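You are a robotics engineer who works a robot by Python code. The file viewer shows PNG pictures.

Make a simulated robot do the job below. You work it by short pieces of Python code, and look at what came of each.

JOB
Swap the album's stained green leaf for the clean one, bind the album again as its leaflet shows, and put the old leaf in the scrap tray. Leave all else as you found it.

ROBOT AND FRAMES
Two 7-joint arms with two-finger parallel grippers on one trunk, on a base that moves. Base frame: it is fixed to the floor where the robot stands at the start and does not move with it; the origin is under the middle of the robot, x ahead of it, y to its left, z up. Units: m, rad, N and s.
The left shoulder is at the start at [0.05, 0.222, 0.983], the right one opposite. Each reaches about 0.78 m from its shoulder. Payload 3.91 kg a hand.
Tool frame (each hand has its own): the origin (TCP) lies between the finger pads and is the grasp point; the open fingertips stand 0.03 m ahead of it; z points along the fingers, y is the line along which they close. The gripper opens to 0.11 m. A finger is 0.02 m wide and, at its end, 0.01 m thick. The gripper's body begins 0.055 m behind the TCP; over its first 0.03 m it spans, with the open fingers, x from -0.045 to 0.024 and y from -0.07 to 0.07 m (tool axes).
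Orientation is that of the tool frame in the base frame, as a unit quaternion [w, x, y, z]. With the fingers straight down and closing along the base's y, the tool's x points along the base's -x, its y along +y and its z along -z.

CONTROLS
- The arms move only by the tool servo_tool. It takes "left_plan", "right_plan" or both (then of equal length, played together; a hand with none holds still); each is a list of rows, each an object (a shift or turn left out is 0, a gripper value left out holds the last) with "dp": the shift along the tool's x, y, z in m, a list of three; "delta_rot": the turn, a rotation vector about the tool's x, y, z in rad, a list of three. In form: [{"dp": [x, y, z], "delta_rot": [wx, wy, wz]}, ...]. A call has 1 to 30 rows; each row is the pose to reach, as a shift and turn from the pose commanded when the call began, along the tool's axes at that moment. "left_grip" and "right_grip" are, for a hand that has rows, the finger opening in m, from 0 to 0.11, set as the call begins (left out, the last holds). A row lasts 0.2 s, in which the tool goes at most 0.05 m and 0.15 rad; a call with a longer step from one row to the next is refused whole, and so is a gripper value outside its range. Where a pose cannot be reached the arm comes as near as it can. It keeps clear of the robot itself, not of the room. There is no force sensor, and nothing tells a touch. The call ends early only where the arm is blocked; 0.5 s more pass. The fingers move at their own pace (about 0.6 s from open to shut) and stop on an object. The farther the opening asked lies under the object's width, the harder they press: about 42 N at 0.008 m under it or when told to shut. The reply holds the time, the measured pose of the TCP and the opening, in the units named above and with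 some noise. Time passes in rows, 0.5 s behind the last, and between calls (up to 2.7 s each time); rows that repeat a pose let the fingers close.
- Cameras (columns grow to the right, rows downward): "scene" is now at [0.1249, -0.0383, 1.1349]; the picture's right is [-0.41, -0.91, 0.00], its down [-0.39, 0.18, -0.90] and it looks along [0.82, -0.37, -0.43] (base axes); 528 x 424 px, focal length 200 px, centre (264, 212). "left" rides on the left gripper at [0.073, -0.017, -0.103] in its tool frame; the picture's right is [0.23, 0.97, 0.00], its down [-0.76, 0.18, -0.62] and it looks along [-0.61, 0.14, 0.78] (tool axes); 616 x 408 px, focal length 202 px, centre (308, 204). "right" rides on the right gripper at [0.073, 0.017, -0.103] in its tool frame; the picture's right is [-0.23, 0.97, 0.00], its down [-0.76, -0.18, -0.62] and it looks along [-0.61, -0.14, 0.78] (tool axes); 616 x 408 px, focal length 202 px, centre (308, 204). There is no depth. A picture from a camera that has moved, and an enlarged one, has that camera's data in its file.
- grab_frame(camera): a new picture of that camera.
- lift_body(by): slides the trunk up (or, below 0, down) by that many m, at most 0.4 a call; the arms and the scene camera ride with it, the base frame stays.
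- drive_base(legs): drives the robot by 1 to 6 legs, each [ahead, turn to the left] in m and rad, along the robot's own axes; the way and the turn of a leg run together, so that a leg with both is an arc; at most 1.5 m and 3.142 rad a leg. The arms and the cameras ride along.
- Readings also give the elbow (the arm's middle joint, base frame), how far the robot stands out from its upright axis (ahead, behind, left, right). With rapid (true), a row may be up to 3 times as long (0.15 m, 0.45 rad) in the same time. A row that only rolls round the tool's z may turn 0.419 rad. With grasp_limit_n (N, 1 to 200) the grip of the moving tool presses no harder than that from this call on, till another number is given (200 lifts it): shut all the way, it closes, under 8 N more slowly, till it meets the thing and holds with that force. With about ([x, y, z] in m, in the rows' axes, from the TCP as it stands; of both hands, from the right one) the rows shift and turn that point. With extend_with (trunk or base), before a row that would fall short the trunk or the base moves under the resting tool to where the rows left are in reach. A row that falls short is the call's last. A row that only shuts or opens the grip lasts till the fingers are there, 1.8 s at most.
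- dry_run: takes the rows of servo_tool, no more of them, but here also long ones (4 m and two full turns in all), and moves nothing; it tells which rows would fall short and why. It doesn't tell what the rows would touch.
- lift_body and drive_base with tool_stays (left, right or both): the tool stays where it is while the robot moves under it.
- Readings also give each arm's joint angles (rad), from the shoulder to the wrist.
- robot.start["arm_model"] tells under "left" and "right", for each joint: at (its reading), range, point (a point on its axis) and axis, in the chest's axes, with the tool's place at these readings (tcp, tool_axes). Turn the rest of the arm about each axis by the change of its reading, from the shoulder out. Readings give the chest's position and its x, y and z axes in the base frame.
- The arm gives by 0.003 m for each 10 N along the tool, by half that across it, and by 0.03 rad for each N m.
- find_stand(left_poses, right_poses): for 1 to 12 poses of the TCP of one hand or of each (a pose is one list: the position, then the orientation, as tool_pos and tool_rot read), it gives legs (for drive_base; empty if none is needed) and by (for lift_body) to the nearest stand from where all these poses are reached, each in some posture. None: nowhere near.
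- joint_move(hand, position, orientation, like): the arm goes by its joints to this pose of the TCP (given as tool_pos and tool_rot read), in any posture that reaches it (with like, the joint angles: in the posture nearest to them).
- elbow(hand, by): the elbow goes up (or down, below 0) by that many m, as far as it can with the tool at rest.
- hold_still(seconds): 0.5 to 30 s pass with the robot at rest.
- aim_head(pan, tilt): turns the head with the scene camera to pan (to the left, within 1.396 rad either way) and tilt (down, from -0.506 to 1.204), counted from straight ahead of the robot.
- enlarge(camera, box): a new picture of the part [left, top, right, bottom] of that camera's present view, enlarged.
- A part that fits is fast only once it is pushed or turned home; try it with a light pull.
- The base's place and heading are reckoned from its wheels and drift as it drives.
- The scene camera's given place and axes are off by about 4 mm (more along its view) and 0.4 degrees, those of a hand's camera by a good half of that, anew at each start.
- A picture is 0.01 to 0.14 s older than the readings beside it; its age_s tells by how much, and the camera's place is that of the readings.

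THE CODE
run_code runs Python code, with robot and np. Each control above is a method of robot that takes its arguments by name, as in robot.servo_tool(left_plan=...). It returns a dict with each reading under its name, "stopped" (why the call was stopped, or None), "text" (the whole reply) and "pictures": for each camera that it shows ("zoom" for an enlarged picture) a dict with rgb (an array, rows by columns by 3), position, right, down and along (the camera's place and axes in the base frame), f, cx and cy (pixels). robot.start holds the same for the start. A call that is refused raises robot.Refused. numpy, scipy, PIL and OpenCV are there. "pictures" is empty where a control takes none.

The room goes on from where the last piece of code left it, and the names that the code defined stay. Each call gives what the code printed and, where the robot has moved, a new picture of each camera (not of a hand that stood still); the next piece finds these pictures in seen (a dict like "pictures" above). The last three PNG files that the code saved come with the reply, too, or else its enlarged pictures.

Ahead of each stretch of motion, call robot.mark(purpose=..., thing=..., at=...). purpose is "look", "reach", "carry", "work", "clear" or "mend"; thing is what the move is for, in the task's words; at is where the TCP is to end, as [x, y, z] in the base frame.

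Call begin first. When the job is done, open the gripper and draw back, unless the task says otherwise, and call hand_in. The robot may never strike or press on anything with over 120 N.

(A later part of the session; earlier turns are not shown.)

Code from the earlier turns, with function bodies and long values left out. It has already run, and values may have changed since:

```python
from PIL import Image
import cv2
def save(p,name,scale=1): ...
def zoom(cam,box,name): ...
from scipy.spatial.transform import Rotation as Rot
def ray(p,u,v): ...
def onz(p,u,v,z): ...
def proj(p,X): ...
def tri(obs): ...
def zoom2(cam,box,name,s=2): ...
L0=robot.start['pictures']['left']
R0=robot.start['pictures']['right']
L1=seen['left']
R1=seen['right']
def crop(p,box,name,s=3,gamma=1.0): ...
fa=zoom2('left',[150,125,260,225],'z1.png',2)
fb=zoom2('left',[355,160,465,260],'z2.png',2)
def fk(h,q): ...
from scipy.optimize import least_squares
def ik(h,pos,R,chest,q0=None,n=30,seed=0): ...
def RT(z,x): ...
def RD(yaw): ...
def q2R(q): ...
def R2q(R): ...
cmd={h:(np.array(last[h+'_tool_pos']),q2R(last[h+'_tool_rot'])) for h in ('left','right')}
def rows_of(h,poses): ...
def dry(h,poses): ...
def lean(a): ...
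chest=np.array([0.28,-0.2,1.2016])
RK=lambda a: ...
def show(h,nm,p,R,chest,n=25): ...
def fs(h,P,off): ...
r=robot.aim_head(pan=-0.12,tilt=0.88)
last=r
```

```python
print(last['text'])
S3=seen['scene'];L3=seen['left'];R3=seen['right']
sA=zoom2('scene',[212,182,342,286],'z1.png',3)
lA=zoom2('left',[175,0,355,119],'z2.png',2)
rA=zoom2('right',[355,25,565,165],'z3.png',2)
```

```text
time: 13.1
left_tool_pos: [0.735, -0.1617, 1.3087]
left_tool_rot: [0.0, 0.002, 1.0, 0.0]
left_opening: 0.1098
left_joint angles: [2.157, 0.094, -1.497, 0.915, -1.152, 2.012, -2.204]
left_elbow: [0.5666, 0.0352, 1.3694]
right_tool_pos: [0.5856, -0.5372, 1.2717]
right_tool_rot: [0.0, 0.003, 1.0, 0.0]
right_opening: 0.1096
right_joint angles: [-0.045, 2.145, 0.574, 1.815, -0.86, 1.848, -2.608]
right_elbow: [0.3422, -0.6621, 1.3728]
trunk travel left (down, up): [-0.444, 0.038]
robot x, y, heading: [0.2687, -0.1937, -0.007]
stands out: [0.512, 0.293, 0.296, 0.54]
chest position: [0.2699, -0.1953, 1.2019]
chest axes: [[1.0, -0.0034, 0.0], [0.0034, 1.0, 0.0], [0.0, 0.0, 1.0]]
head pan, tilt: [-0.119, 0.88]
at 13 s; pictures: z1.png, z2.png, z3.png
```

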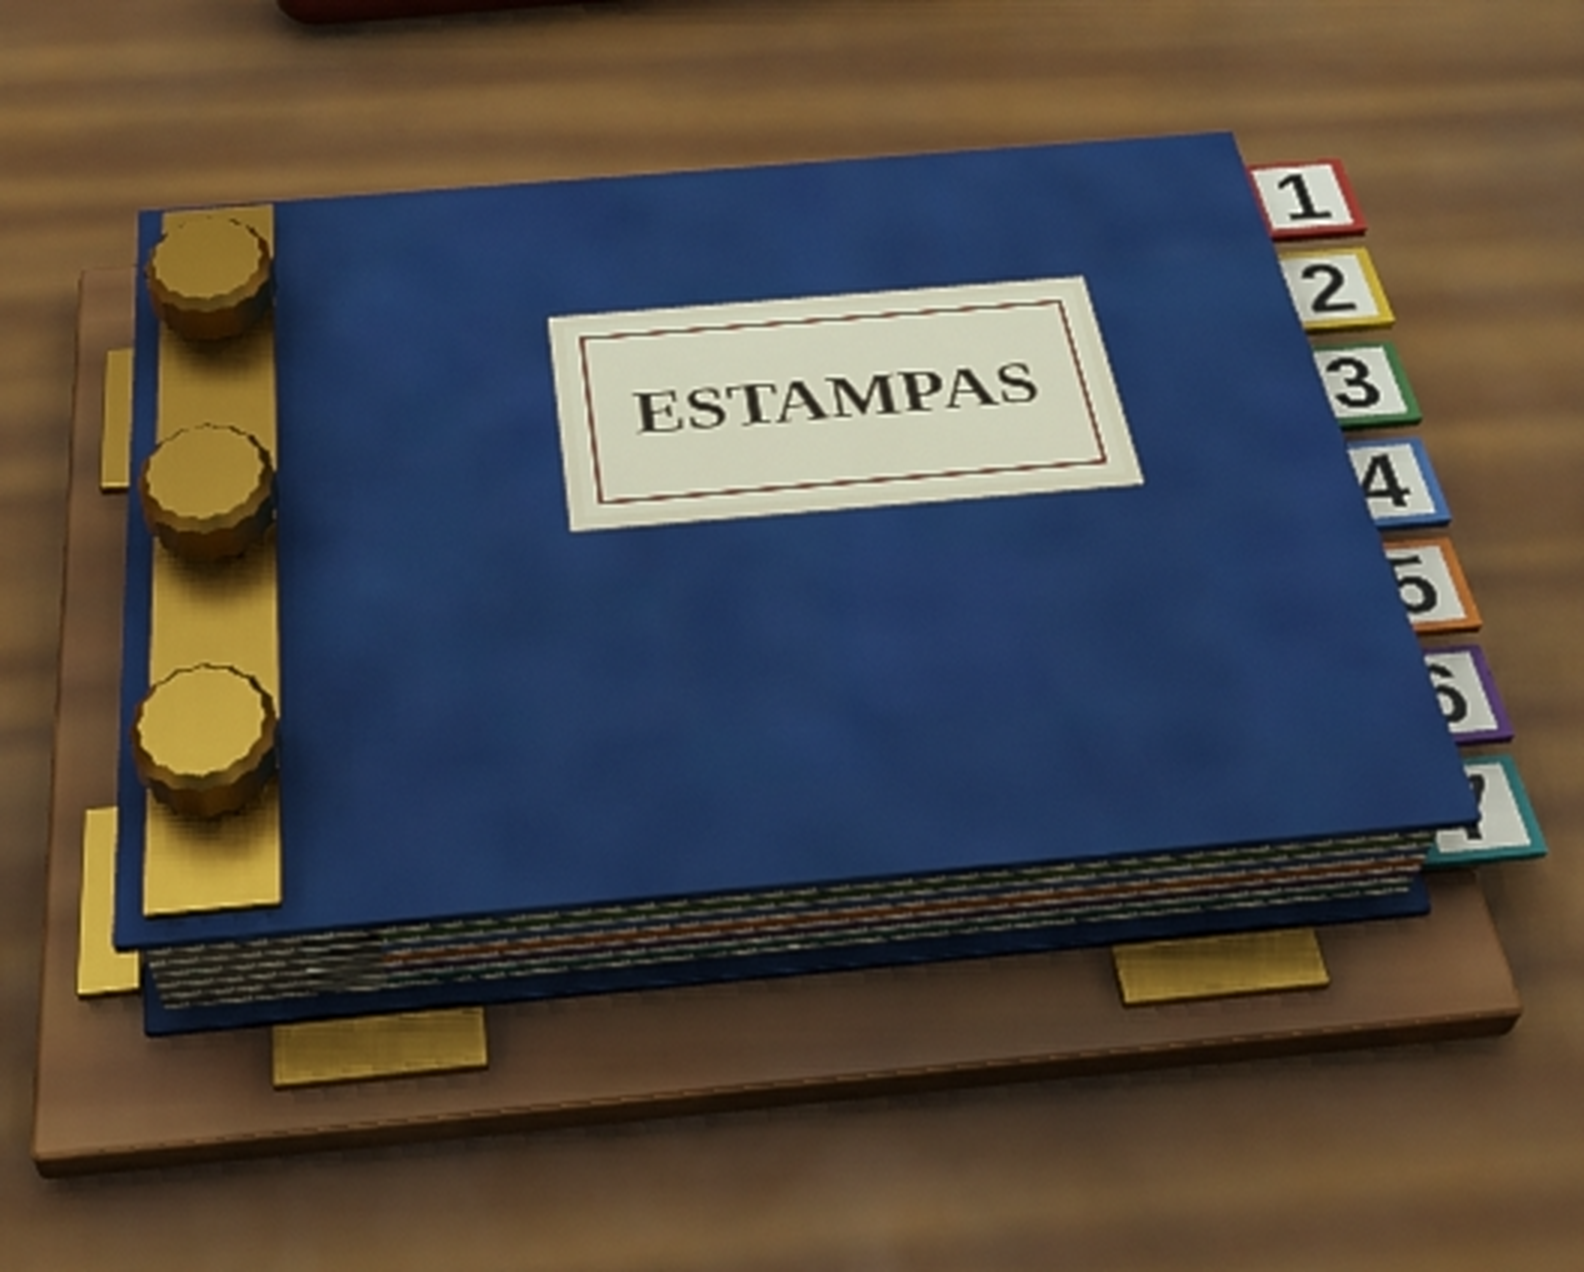

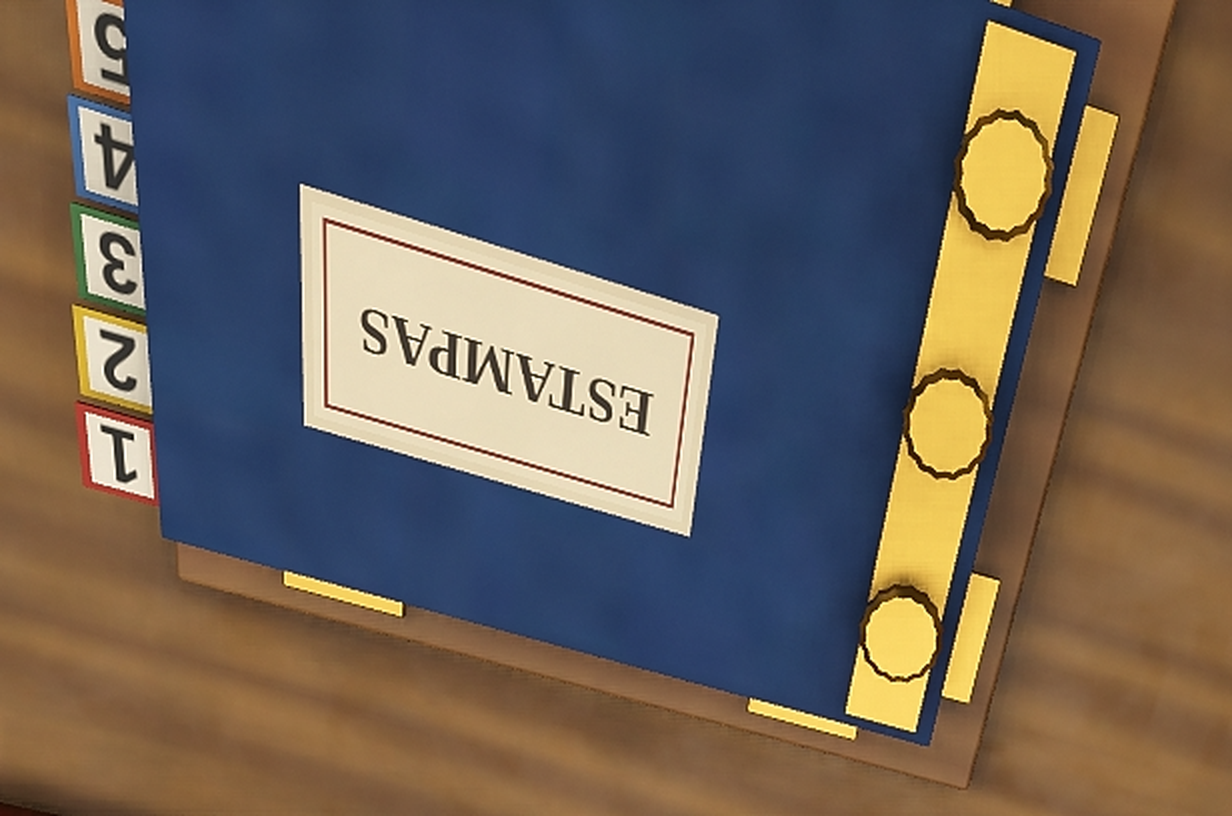

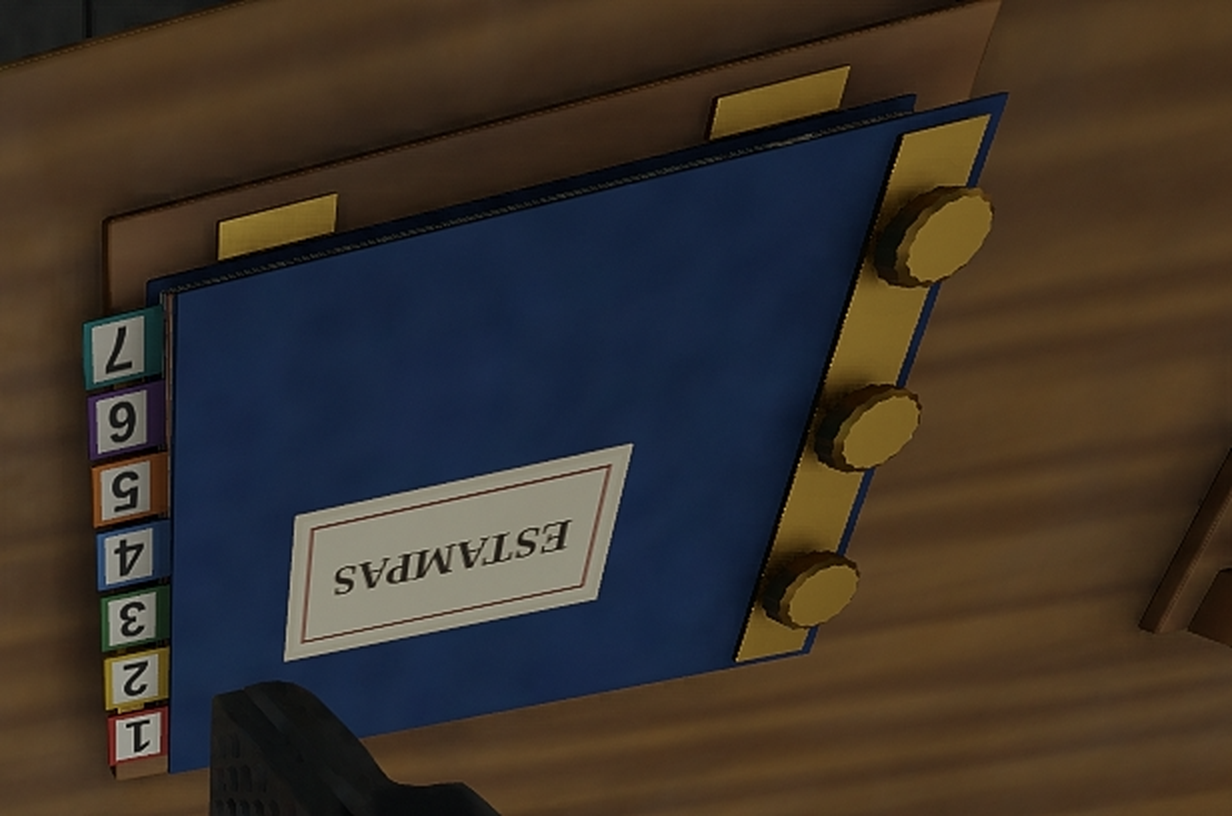

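```python
_=zoom2('scene',[165,120,235,176],'z1.png',2)
sB=zoom2('scene',[350,170,500,290],'z2.png',3)
sC=zoom2('scene',[205,190,275,270],'z3.png',3)
```

```text
at 13 s; pictures: z1.png, z2.png, z3.png
```

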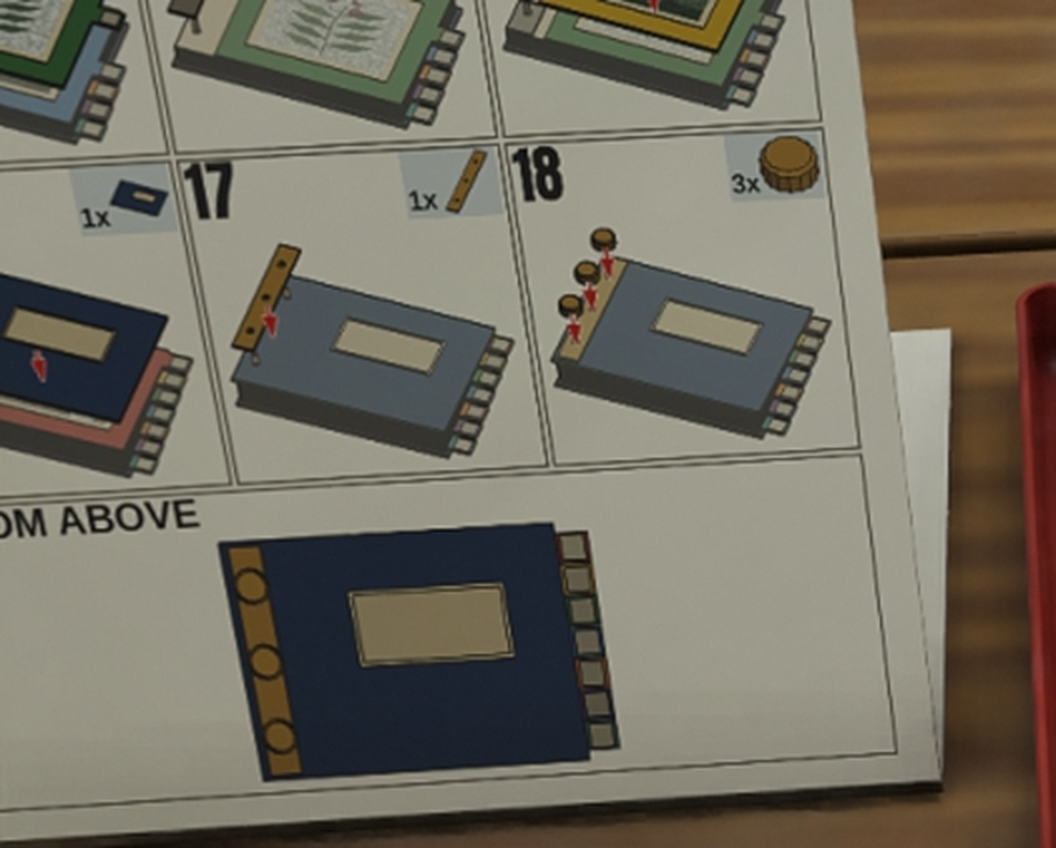

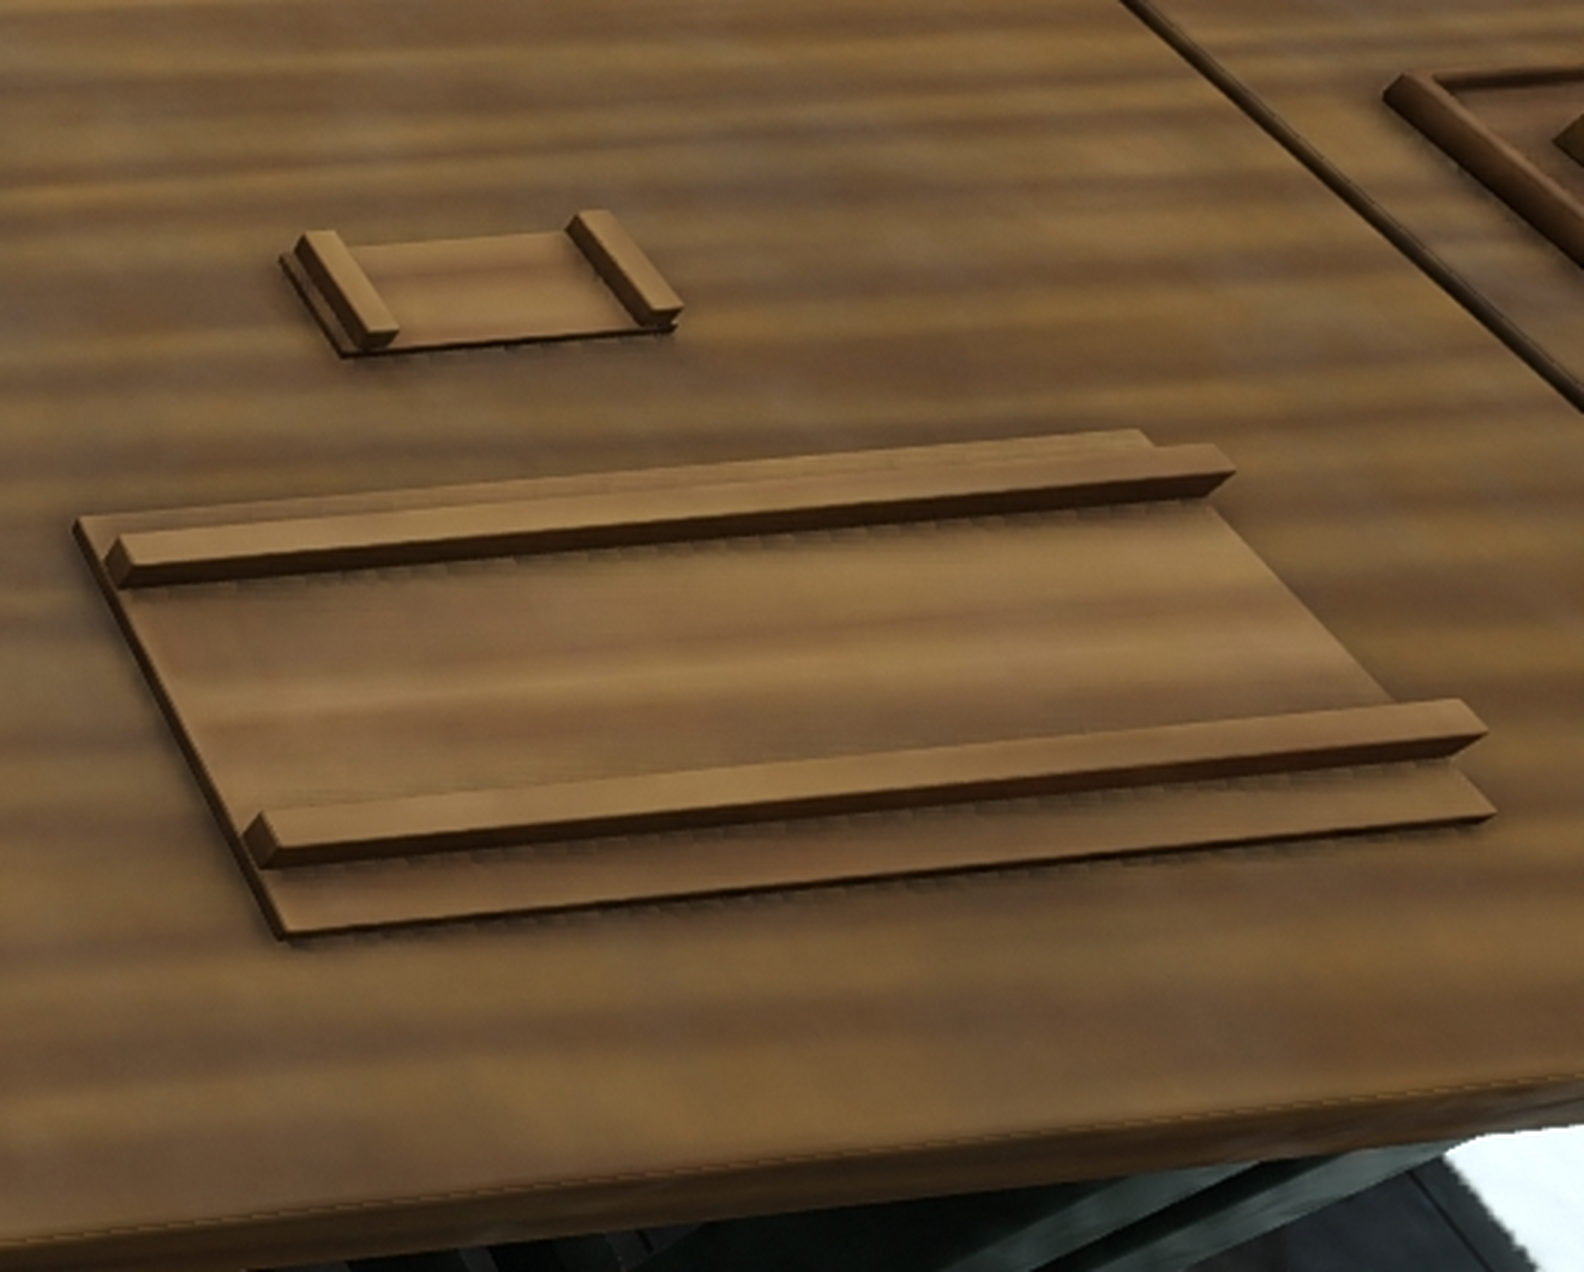

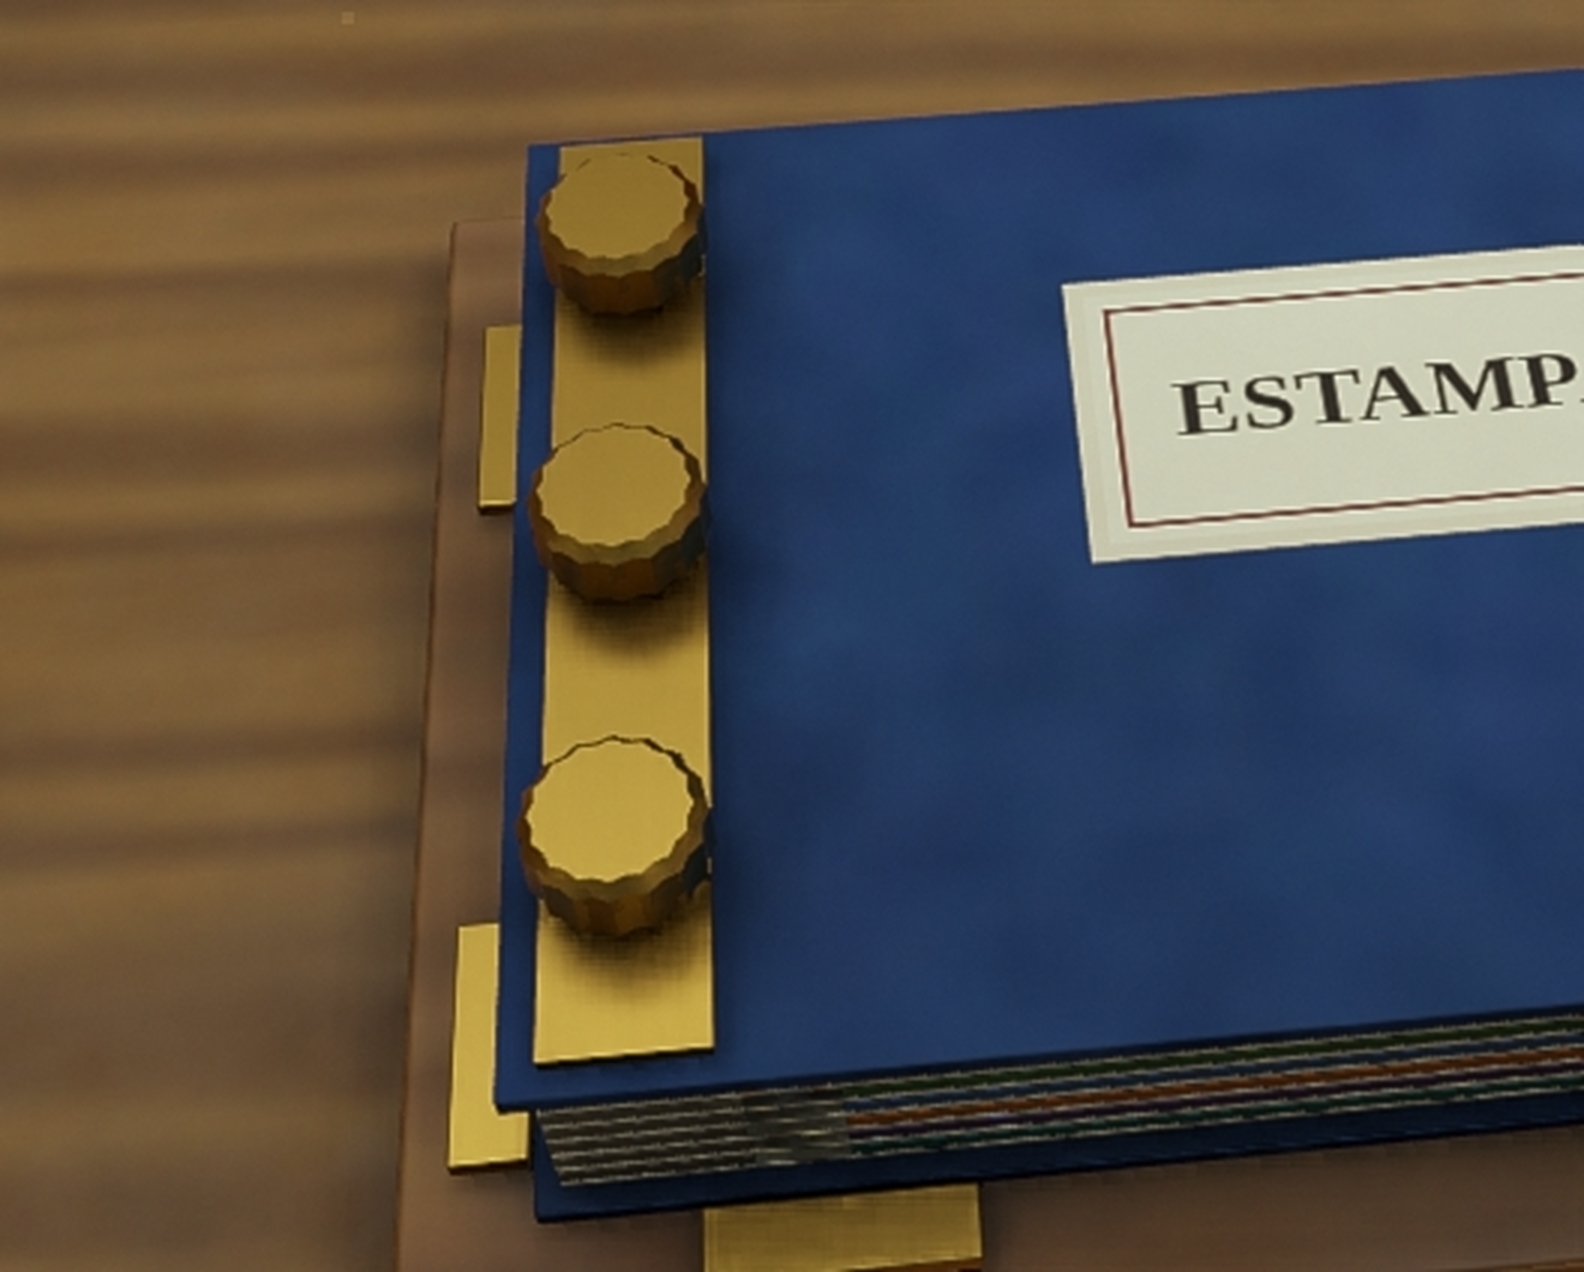

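```python
def CR(p):
    M=np.c_[p['right'],p['down'],p['along']]; U,_,V=np.linalg.svd(M); return U@V
CAL={c:np.zeros(6) for c in ('scene','left','right')}
def cal(p,e=None,n=None):
    e=CAL[p['cam']] if e is None else e
    if n is not None: e=e+n
    M=CR(p); M2=M@Rot.from_rotvec(e[3:]).as_matrix()
    q=dict(p); q['position']=np.array(p['position'])+M@e[:3]; q['right'],q['down'],q['along']=M2.T; return q
def zoom2(cam,box,name,s=None):
    r=robot.enlarge(camera=cam,box=[int(round(b)) for b in box]); s=s or (3 if cam=='scene' else 2)
    p=dict(r['pictures']['zoom']); p['raw']=p['rgb']
    im=Image.fromarray(p['rgb']); im=im.resize((im.width*s,im.height*s),Image.LANCZOS)
    if name: im.save(name)
    p['rgb']=np.array(im); p['f']*=s; p['cx']*=s; p['cy']*=s; p['cam']=cam
    return p
sA['cam']='scene';sB['cam']='scene';sC['cam']='scene';lA['cam']='left';rA['cam']='right'
OBS=[]
def add(p,**k):
    for n,uv in k.items(): OBS.append((p,n,np.array(uv,float)))
add(sA,cFL=(139,211),cFR=(1232,132),cNL=(114,944),cNR=(1480,820),lFL=(548,317.5),lFR=(1084,276),lNR=(1144,483),lNL=(570,531),
    sFL=(163,211),sFR=(273,204),sNL=(144,913),sNR=(280,902),k1=(205,724),k2=(207,473),k3=(210,259),t1F=(1342,159),t1N=(1366,229),t2F=(1369,248),t2N=(1395,320),t3F=(1396,341),t3N=(1422,418))
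add(lA,cFL=(930,745),cFR=(162,537),cNL=(1101,41),lFL=(691,536),lFR=(304,426),lNR=(300,183),lNL=(719,315),
    sFL=(916,731),sFR=(846,713),sNL=(1076,52),sNR=(988,21),k1=(1004,175),k2=(948,425),k3=(901,637),t1F=(82,487),t1N=(77,402),t2N=(72,305),t3N=(71,203))
add(rA,cFL=(809,653),cFR=(168,773),cNL=(1008,92),cNR=(176,294),lFL=(597,599),lFR=(284,661),lNR=(295,516),lNL=(633,444),
    sFL=(803,650),sFR=(737,661),sNL=(991,113),sNR=(903,136),k1=(947,235),k2=(876,426),k3=(819,591),t1F=(110,766),t1N=(108,714),t2F=(107,709),t2N=(104,657),t3F=(103,650),t3N=(100,595))
PT={}
def BA(extra=None,verbose=True,pn=(0.0003,0.0008)):
    names=sorted({n for _,n,_ in OBS}); pics=[]
    for p,_,_ in OBS:
        if not any(p is q for q in pics): pics.append(p)
    keys=[]; 
    for p in pics:
        k=p.get('grp',id(p))
        if k not in keys: keys.append(k)
    X0=[]
    for n in names:
        o=[(cal(p),*uv) for p,m,uv in OBS if m==n]
        X0.append(PT[n] if n in PT else (tri(o)[0] if len(o)>1 else onz(*o[0],0.91)))
    cams=['scene','left','right']; x0=np.r_[np.concatenate([CAL[c] for c in cams]),np.zeros(6*len(keys)),np.ravel(X0)]
    o1=18;o2=18+6*len(keys)
    byp=[(p,np.array([names.index(n) for q,n,_ in OBS if q is p]),np.array([uv for q,_,uv in OBS if q is p])) for p in pics]
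    def f(x,rep=False):
        X=x[o2:].reshape(-1,3); res=[]
        for p,idx,uv in byp:
            k=keys.index(p.get('grp',id(p))); ci=cams.index(p['cam'])
            q=cal(p,x[6*ci:6*ci+6],x[o1+6*k:o1+6*k+6]); d=X[idx]-q['position']; a=d@q['along']
            e=np.c_[q['cx']+q['f']*(d@q['right'])/a,q['cy']+q['f']*(d@q['down'])/a]-uv
            res.append(e.ravel()/p.get('sig',1.2))
            if rep: print(p['cam'],'rms px %.2f'%np.sqrt((e**2).mean()),'worst',names[idx[np.argmax((e**2).sum(1))]],np.round(np.abs(e).max(),1),'pose noise',np.round(x[o1+6*k:o1+6*k+6]*1000,1))
        res.append(x[:6]/np.array([.004,.004,.006,.007,.007,.007])); res.append(x[6:18]/np.tile([.0022,.0022,.003,.004,.004,.004],2))
        res.append(x[o1:o2]/np.tile([pn[0]]*3+[pn[1]]*3,len(keys)))
        if extra: res.append(np.array(extra(dict(zip(names,X)),dict(zip(cams,x[:18].reshape(3,6))))))
        return np.concatenate(res)
    s=least_squares(f,x0,x_scale=0.001,loss='soft_l1',f_scale=2.0)
    for i,c in enumerate(cams): CAL[c]=s.x[6*i:6*i+6]
    for n,X in zip(names,s.x[o2:].reshape(-1,3)): PT[n]=X
    if verbose:
        f(s.x,True); print({c:np.round(CAL[c]*1000,1) for c in cams})
def flat(P,C):
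    r=[]
    for g in (['cFL','cFR','cNL','cNR','lFL','lFR','lNL','lNR'],['sFL','sFR','sNL','sNR'],['k1','k2','k3']):
        z=np.array([P[n][2] for n in g]); r+=list((z-z.mean())/0.0002)
    return r
BA(flat)
for n in PT: print(n,PT[n])
```

```text
scene rms px 0.60 worst sNR 1.4 pose noise [ 0.  -0.   0.  -0.1  0.  -0. ]
left rms px 0.51 worst k1 1.3 pose noise [ 0.   0.  -0.  -0.1  0.   0. ]
right rms px 1.44 worst k2 4.8 pose noise [-0.  -0.   0.   0.1 -0.1 -0.1]
{'scene': array([ 1.7, -1.2, 15.1, -4.4,  2.1, -1.7]), 'left': array([ 0.7,  1.1, -3. , -1.3,  0.6,  0.5]), 'right': array([-0.2, -1.3,  0.7,  2.7, -2.9, -2.7])}
cFL [ 0.7724 -0.1464  0.9137]
cFR [ 0.7673 -0.3915  0.9137]
cNL [ 0.5971 -0.1428  0.9137]
cNR [ 0.5919 -0.3876  0.9136]
k1 [ 0.6288 -0.1611  0.9312]
k2 [ 0.6843 -0.1624  0.9312]
k3 [ 0.7398 -0.1637  0.9311]
lFL [ 0.7306 -0.2322  0.9138]
lFR [ 0.7284 -0.3475  0.9138]
lNL [ 0.6752 -0.2312  0.9138]
lNR [ 0.6727 -0.3463  0.9139]
sFL [ 0.7686 -0.152   0.9167]
sFR [ 0.768  -0.1757  0.9167]
sNL [ 0.6008 -0.1485  0.9167]
sNR [ 0.6004 -0.1722  0.9166]
t1F [ 0.7598 -0.4154  0.9098]
t1N [ 0.738  -0.4143  0.9094]
t2F [ 0.7353 -0.4147  0.9066]
t2N [ 0.7148 -0.4142  0.9056]
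t3F [ 0.7119 -0.4142  0.9023]
t3N [ 0.6916 -0.4136  0.9007]
at 13 s; pictures: none, as the robot has not moved
```

```python
def meas(h,r=None):
    r=r or last; return np.array(r[h+'_tool_pos']),q2R(r[h+'_tool_rot'])
def yawof(R): return np.arctan2(R[1,0],R[0,0])
def interp(A,B,t):
    rv=Rot.from_matrix(B[1]@A[1].T).as_rotvec()
    return A[0]+(B[0]-A[0])*t, Rot.from_rotvec(rv*t).as_matrix()@A[1]
def dist(A,B): return np.linalg.norm(B[0]-A[0]), np.linalg.norm(Rot.from_matrix(B[1]@A[1].T).as_rotvec())
def plan(start,wps,acc=0.45,wmax=0.68,blend=0.03,roll=False):
    """wps: (pos,R,speed[,blend]); returns poses each 0.2 s on a path with rounded corners"""
    P=[start]+[(np.array(w[0],float),w[1]) for w in wps]; V=[w[2] for w in wps]
    k=0.22/(1.9 if roll else wmax)
    L=[max(max(dist(P[i],P[i+1])[0],k*dist(P[i],P[i+1])[1]),1e-6) for i in range(len(V))]
    D=[P[0]];DV=[V[0]]
    for i in range(len(V)):
        bl=lambda j:min(wps[j][3] if len(wps[j])>3 else blend,0.5*L[j],0.5*L[j+1])
        t0=bl(i-1)/L[i] if i>0 else 0; t1=1-bl(i)/L[i] if i<len(V)-1 else 1
        for t in np.linspace(t0,t1,40)[1:]: D.append(interp(P[i],P[i+1],t));DV.append(V[i])
        if i<len(V)-1:
            A=interp(P[i],P[i+1],t1);B=interp(P[i+1],P[i+2],bl(i)/L[i+1])
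            for t in np.linspace(0,1,20)[1:]:
                D.append(interp(interp(A,P[i+1],t),interp(P[i+1],B,t),t));DV.append(V[i]+(V[i+1]-V[i])*t)
    ds=np.array([max(max(dist(D[i],D[i+1])[0],k*dist(D[i],D[i+1])[1]),1e-9) for i in range(len(D)-1)])
    v=np.minimum(np.array(DV),0.22); v[0]=0;v[-1]=0
    for i in range(len(ds)): v[i+1]=min(v[i+1],np.sqrt(v[i]**2+2*acc*ds[i]))
    for i in range(len(ds)-1,-1,-1): v[i]=min(v[i],np.sqrt(v[i+1]**2+2*acc*ds[i]))
    T=np.r_[0,np.cumsum(2*ds/np.maximum(v[1:]+v[:-1],1e-6))]
    n=max(1,int(np.ceil(T[-1]/0.2))); out=[]
    for t in np.linspace(0,T[-1],n+1)[1:]:
        i=min(np.searchsorted(T,t)-1,len(ds)-1); out.append(interp(D[i],D[i+1],min(1,(t-T[i])/max(T[i+1]-T[i],1e-9))))
    return out
def report(h):
    p,R=meas(h); e=Rot.from_matrix(R@cmd[h][1].T).as_rotvec()
    print(h,'t',last['time'],'pos',p,'err mm',np.round((p-cmd[h][0])*1000,1),'mrad',np.round(e*1000,1),'open',last[h+'_opening'],'q',last[h+'_joint angles'],'elbow',last[h+'_elbow'],'chest z',last['chest position'][2],'STOP '+str(last['stopped']) if last['stopped'] else '')
def play(PL,grips={},**kw):
    global last
    n=max(len(v) for v in PL.values()); PL={h:v+[v[-1]]*(n-len(v)) for h,v in PL.items()}
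    for i in range(0,n,30):
        args={h+'_plan':rows_of(h,v[i:i+30]) for h,v in PL.items()}
        if i==0: args.update({h+'_grip':g for h,g in grips.items() if g is not None})
        last=robot.servo_tool(**args,**kw)
        for h,v in PL.items(): cmd[h]=v[i:i+30][-1]
        if last['stopped'] or 'short' in last['text']: print(last['text']); break
    for h in PL: report(h)
def go(h,wps,grip=None,limit=None,check=True,**kw):
    ps=plan(cmd[h],wps,**kw)
    if check:
        t=dry(h,ps[::max(1,int(np.ceil(len(ps)/29)))]+[ps[-1]])
        if 'every row is in reach' not in t: print('DRY:',t); raise RuntimeError('not in reach')
    play({h:ps},{h:grip},**({} if limit is None else dict(grasp_limit_n=limit)))
def grip(h,g,limit=None):
    play({h:[cmd[h]]},{h:g},**({} if limit is None else dict(grasp_limit_n=limit)))
cmd={h:meas(h) for h in ('left','right')}
AY=-0.022
K1=PT['k1'].copy()
robot.mark(purpose='reach',thing='near knob of the album',at=[0.629,-0.161,0.95])
go('left',[((K1[0],K1[1],0.995),RD(np.pi-1.2),0.2)],grip=0.036)
```

```text
left t 16.0 pos [ 0.6282 -0.1618  0.9936] err mm [-0.6 -0.7 -1.4] mrad [ 0.  0. -1.] open 0.0357 q [1.696, 0.394, -1.763, 1.953, -1.515, 1.395, -2.798] elbow [0.6016, 0.1239, 1.2353] chest z 1.2018
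at 16 s; pictures: scene, left
```

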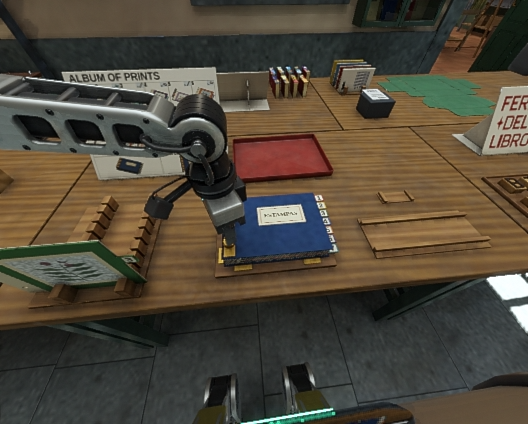

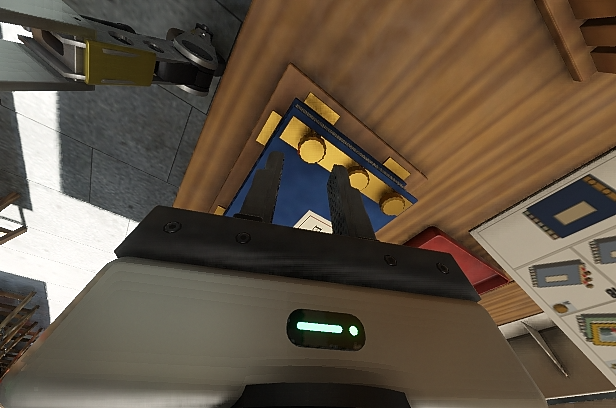

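```python
def mark_on(p,pts,name,color=(255,0,0),r=4):
    im=p['rgb'].copy(); q=cal(p)
    for X in pts:
        u,v=proj(q,X)
        if abs(u)<1e4 and abs(v)<1e4: cv2.circle(im,(int(round(u*4-2)),int(round(v*4-2))),r*4,color,1,cv2.LINE_AA,2)
    Image.fromarray(im).save(name)
def tips(h,r=None):
    r=r or last; p,R=meas(h,r); o=r[h+'_opening']/2
    return [p+R@np.array([x,y,0.03]) for x in (-0.01,0.01) for y in (-o,o)]
lB=zoom2('left',[235,85,435,218],'z1.png'); 
lC=zoom2('left',[260,110,363,178],'z2.png')
mark_on(lC,tips('left')+[PT['k1'],PT['k2'],PT['sNL'],PT['sNR']],'z2.png')
sD=zoom2('scene',[190,195,278,266],'z3.png')
mark_on(sD,tips('left')+[PT['k1'],PT['k2'],PT['sNL'],PT['sNR']],'z3.png')
print(lB['position'],lC['position'],seen['left']['position'],lB['along'],lC['along'])
```

```text
[ 0.585  -0.0992  1.0973] [ 0.585  -0.0992  1.0973] [ 0.585  -0.0992  1.0973] [ 0.3491 -0.5148 -0.7831] [ 0.3491 -0.5148 -0.7831]
at 16 s; pictures: z1.png, z2.png, z3.png
```

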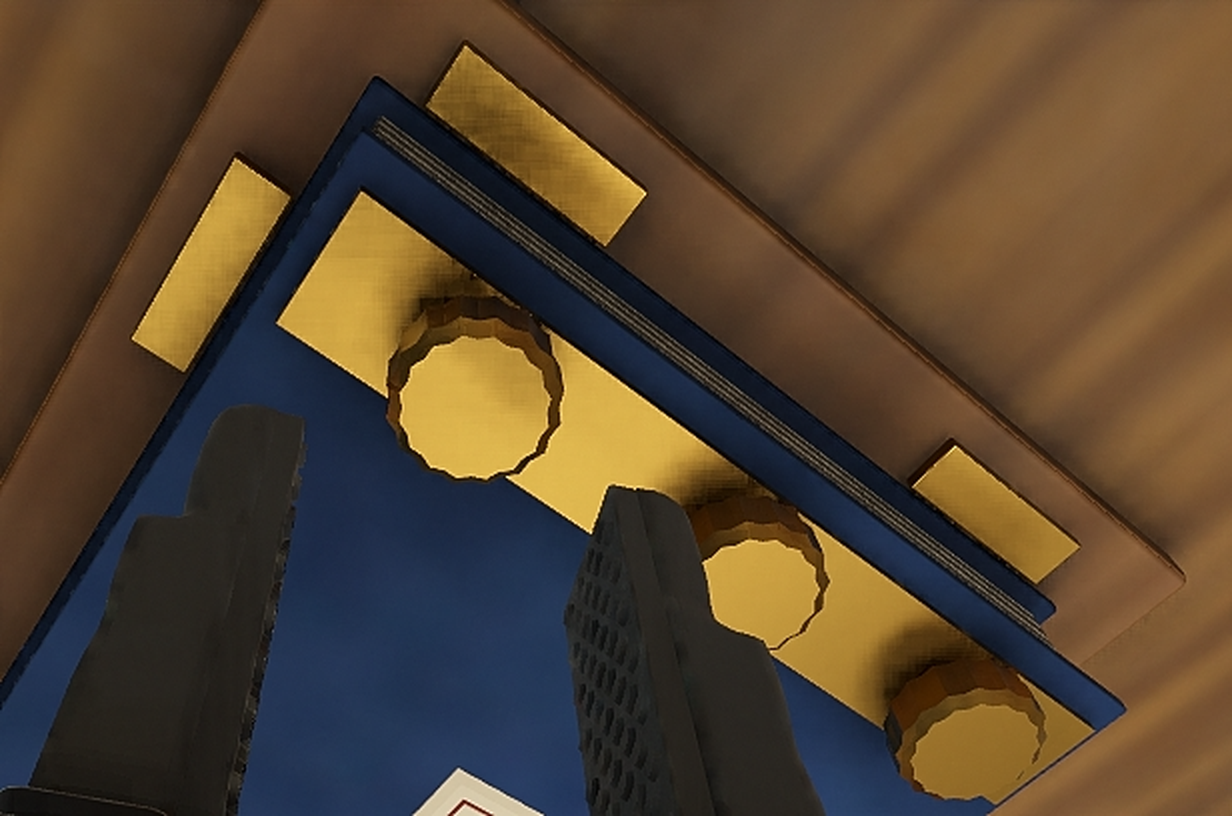

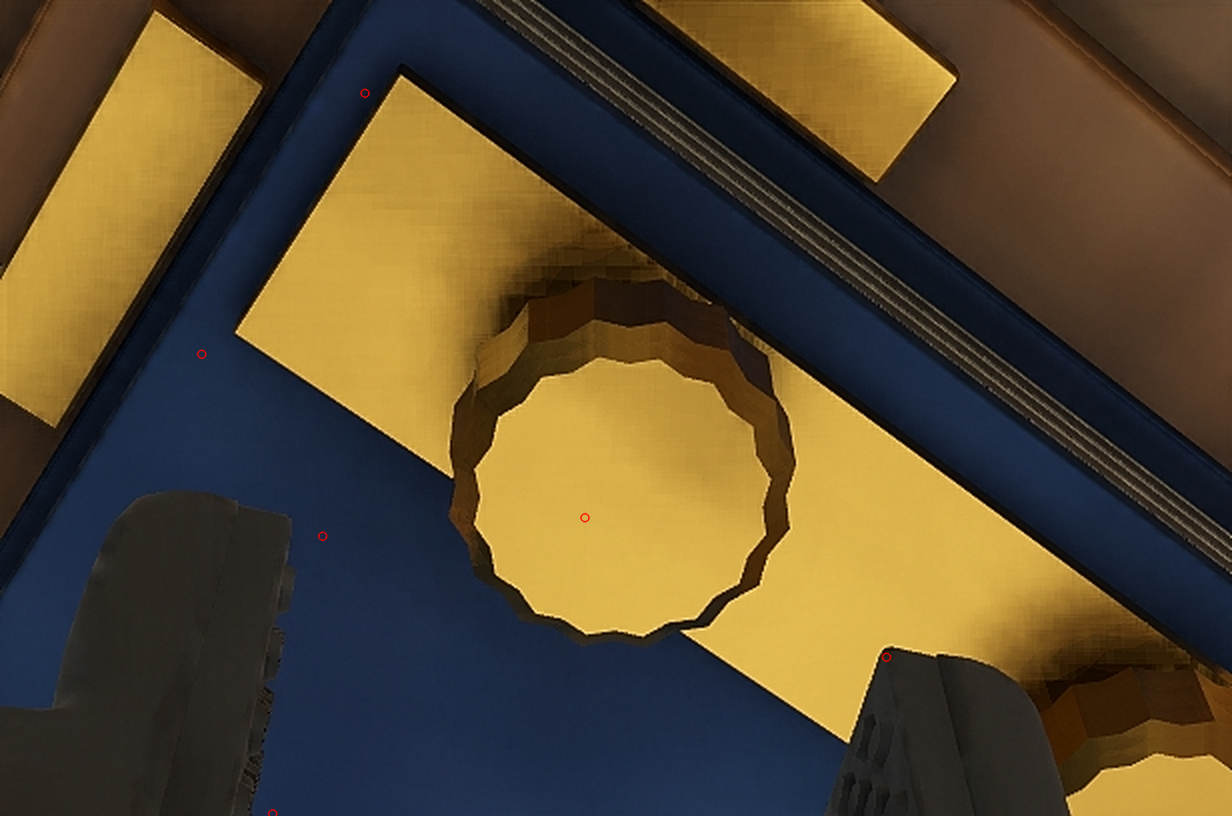

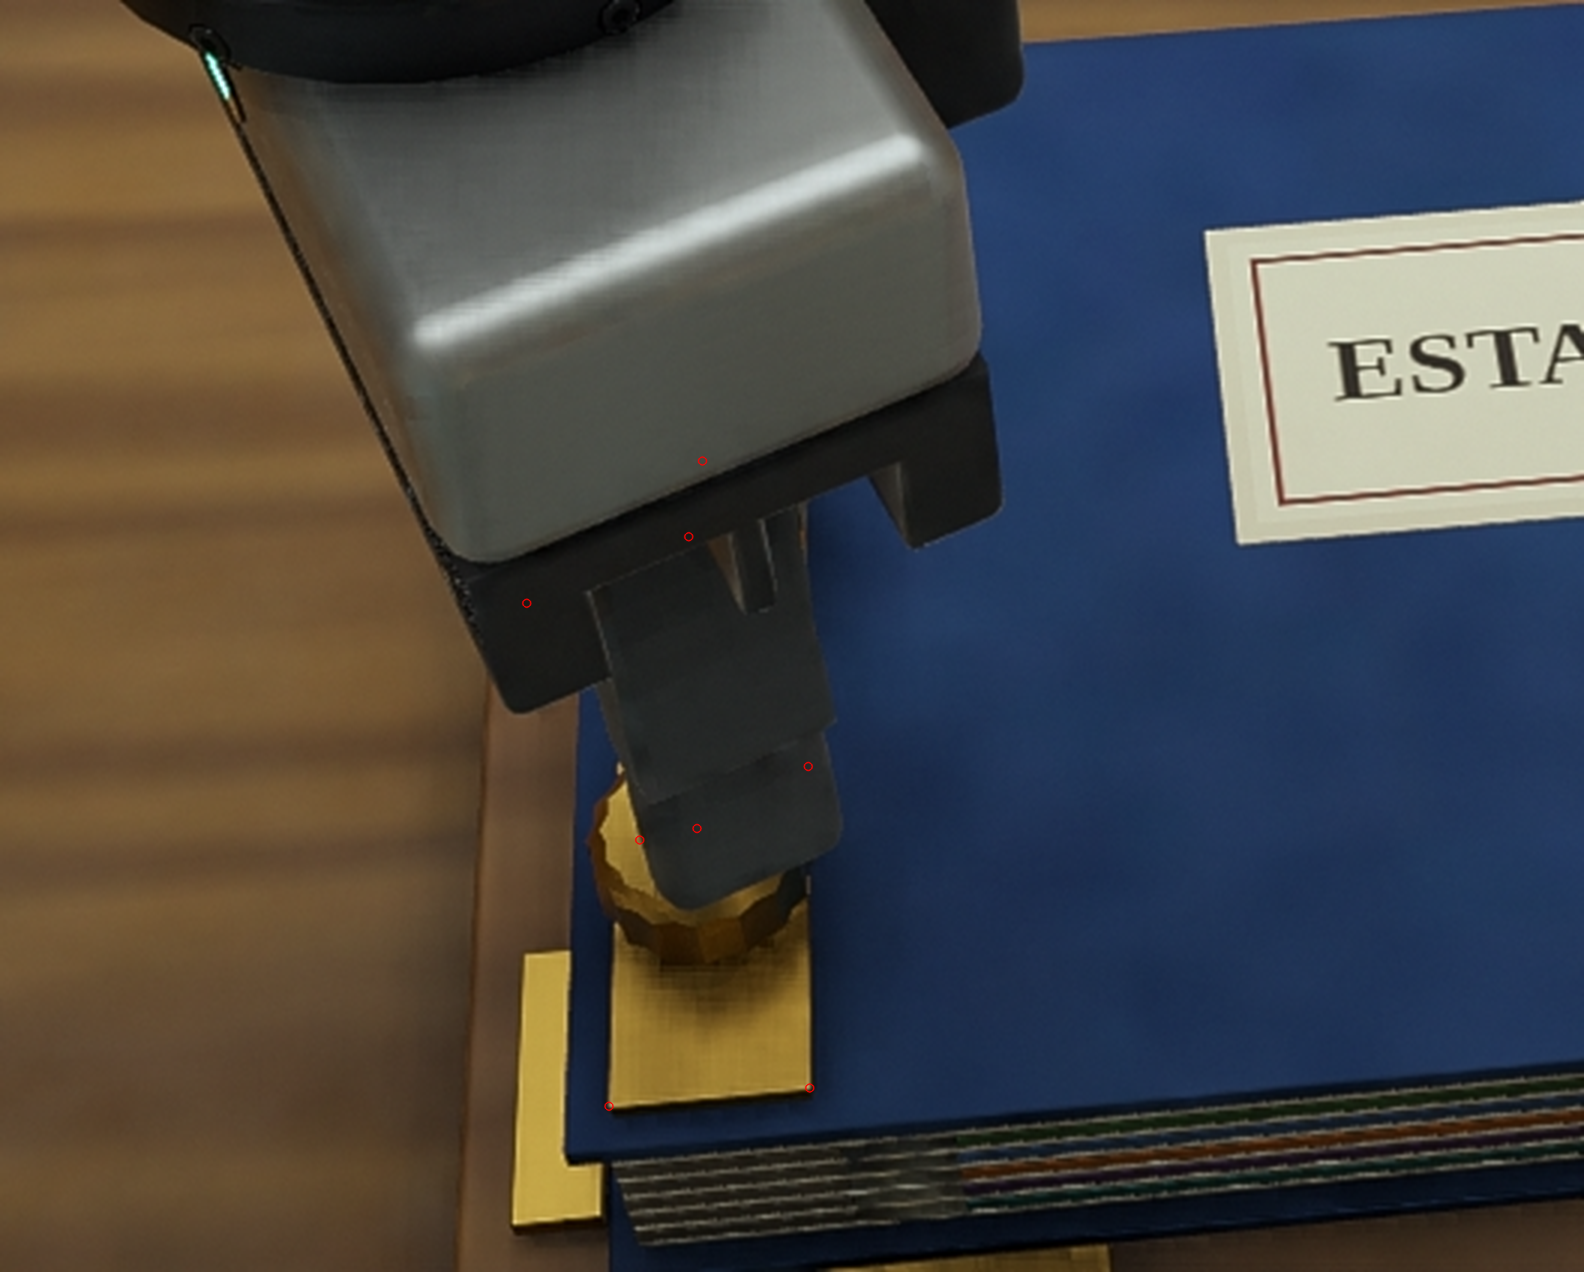

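```python
def mount(h):
    sg=1 if h=='left' else -1; az=-sg*np.radians(13.24); ti=np.arccos(0.7814)
    rad=np.array([np.cos(az),np.sin(az),0]); al=-rad*np.sin(ti)+np.array([0,0,np.cos(ti)]); ri=np.array([-np.sin(az),np.cos(az),0])
    return rad*0.075+np.array([0,0,-0.103]),np.c_[ri,np.cross(al,ri),al]
def tool_from_cam(p):
    t,M=mount(p['cam']); R=CR(p)@M.T; return np.array(p['position'])-R@t,R
def at_pose(p,pose):
    t,M=mount(p['cam']); q=dict(p); q['position']=pose[0]+pose[1]@t; q['right'],q['down'],q['along']=(pose[1]@M).T; return q
I3=(np.zeros(3),np.eye(3))
for p,c,tp in ((L0,'left',(0.4652,0.0338,1.0874)),(L1,'left',(0.4648,0.0348,1.31)),(L3,'left',(0.735,-0.1617,1.3087)),(lB,'left',last['left_tool_pos']),(R0,'right',(0.3169,-0.3404,1.0539)),(R1,'right',(0.3174,-0.3394,1.2725)),(R3,'right',(0.5856,-0.5372,1.2717))):
    p['cam']=c; t,R=tool_from_cam(p); print(c,t,np.round((t-tp)*1000,1),R[:,2],round(yawof(R),4))
print(cmd['left'][0],yawof(cmd['left'][1]))
lB['grp']=lC['grp']='h1'; lC['sig']=2
add(lB,cNL=(364,132),cFL=(1126,708),sNL=(362,191),sNR=(276,323),sFL=(1093,727),k1=(474,406),k3=(973,750),lNL=(459,768))
add(lC,sNL=(402,74),sNR=(235,333),k1=(622,497))
fa['cam']=fb['cam']='left'
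FO=[(fa,(1,-1),0.1098,(833,137)),(fa,(-1,-1),0.1098,(833,335)),(fb,(1,1),0.1098,(370,114)),(fb,(-1,1),0.1098,(286,273)),(lC,(1,-1),0.0357,(292,517)),(lC,(1,1),0.0357,(887,646)),(lB,(-1,1),0.0357,(566,615))]
def fing(e,g,h='left'):
    r=[]
    for p,(sx,sy),o,uv in FO:
        if p['cam']!=h: continue
        q=cal(at_pose(p,I3),e); r+=list((proj(q,[sx*g[0],sy*(o/2+g[1]),g[2]])-uv)/p['f']*0.15/0.0002)
    return r
s=least_squares(lambda x:np.r_[fing(x[:6],[x[6],x[7],0.03]),x[:6]/np.array([.0022,.0022,.003,.004,.004,.004])],np.r_[np.zeros(6),0.01,0.001],x_scale=0.001)
print(np.round(s.x*1000,2),np.round(s.fun,1))
G=[s.x[6],s.x[7],0.03]
BA(flat,pn=(0.0006,0.001)); print(PT['k1'],PT['k2'],PT['k3'],PT['cNL'],PT['cFR']); print(np.round(fing(CAL['left'],G),1))
BA(lambda P,C:flat(P,C)+fing(C['left'],G),pn=(0.0006,0.001)); print(PT['k1'],PT['k2'],PT['k3'],PT['cNL'],PT['cFR']); print(np.round(fing(CAL['left'],G),1))
```

```text
left [0.4639 0.0358 1.0877] [-1.3  2.   0.3] [-0.      0.0002 -1.    ] -3.1416
left [0.4633 0.0342 1.3082] [-1.5 -0.6 -1.8] [-0.0013 -0.0015 -1.    ] 3.1396
left [ 0.7326 -0.1634  1.3073] [-2.4 -1.7 -1.4] [-0.0035 -0.0006 -1.    ] 3.1369
left [ 0.6269 -0.1611  0.9941] [-1.3  0.7  0.5] [-0.0032  0.0009 -1.    ] 1.9383
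right [ 0.3168 -0.3404  1.0527] [-0.1  0.  -1.2] [-0.0022  0.002  -1.    ] 3.1414
right [ 0.3172 -0.3396  1.272 ] [-0.2 -0.2 -0.5] [-0.0009  0.0014 -1.    ] 3.1406
right [ 0.5849 -0.5361  1.2727] [-0.7  1.1  1. ] [-0.0009  0.0002 -1.    ] 3.1377
[ 0.6288 -0.1611  0.995 ] 1.9415926535897932
[ 0.83  1.43 -3.53 -0.6   0.56  0.56  9.64  0.91] [-0.1 -0.1 -0.  -0.   0.2 -0.4  0.1  0.6  0.1  0.3  0.   0.3 -0.2 -0.6
  0.4  0.7 -1.2 -0.2  0.1  0.1]
scene rms px 0.67 worst k1 1.7 pose noise [ 0.  -0.   0.1 -0.1  0.1 -0. ]
left rms px 0.44 worst lNR 1.2 pose noise [ 0.1  0.1  0.1 -0.2 -0.7  0.8]
right rms px 1.51 worst k2 4.7 pose noise [-0.1 -0.1  0.1  0.2 -0.3 -0.1]
left rms px 0.74 worst sFL 1.8 pose noise [-0.1  0.  -0.2  0.   0.8 -0.7]
left rms px 0.97 worst k1 1.7 pose noise [-0.1  0.  -0.2  0.   0.8 -0.7]
{'scene': array([ 1.4, -0.6, 16.2, -4.5,  3.2, -0.6]), 'left': array([-0.7,  1.7, -2.2, -2.5,  2. ,  1.4]), 'right': array([-1.5, -0.7,  1.3,  2.8, -4.8, -2.2])}
[ 0.6306 -0.1609  0.9276] [ 0.6864 -0.1624  0.9276] [ 0.7424 -0.1637  0.9276] [ 0.5987 -0.1424  0.9099] [ 0.7696 -0.393   0.9098]
[ 3.7 -5.1  3.5 -3.8  8.3 -4.1  7.3 -2.4  5.8 -4.1  7.1 -3.8  6.1 -3.7]
scene rms px 0.70 worst k1 1.8 pose noise [ 0.  -0.   0.1 -0.1  0.1 -0. ]
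left rms px 0.44 worst lNR 1.1 pose noise [ 0.2  0.4  0.3 -0.6 -0.7  1. ]
right rms px 1.49 worst k2 4.6 pose noise [-0.  -0.   0.   0.2 -0.2 -0.1]
left rms px 0.78 worst sFL 1.9 pose noise [-0.6 -0.  -0.1  0.1  0.6 -0.8]
left rms px 0.95 worst k1 1.8 pose noise [-0.6 -0.  -0.1  0.1  0.6 -0.8]
{'scene': array([ 0.3, -0.8, 15.6, -4.3,  2.7, -0.8]), 'left': array([ 0.5,  0.7, -3.6, -5. ,  2.3,  0.8]), 'right': array([-0.5, -0.6,  0.9,  2.8, -4. , -2.1])}
[ 0.6305 -0.1596  0.9283] [ 0.6863 -0.1611  0.9283] [ 0.7423 -0.1624  0.9283] [ 0.5986 -0.1411  0.9106] [ 0.7696 -0.3916  0.9106]
[-0.2 -0.  -0.1 -0.   0.2 -0.4 -0.   0.3  0.3  0.4  0.2  0.3 -0.1 -0.7]
at 16 s; pictures: none, as the robot has not moved
```

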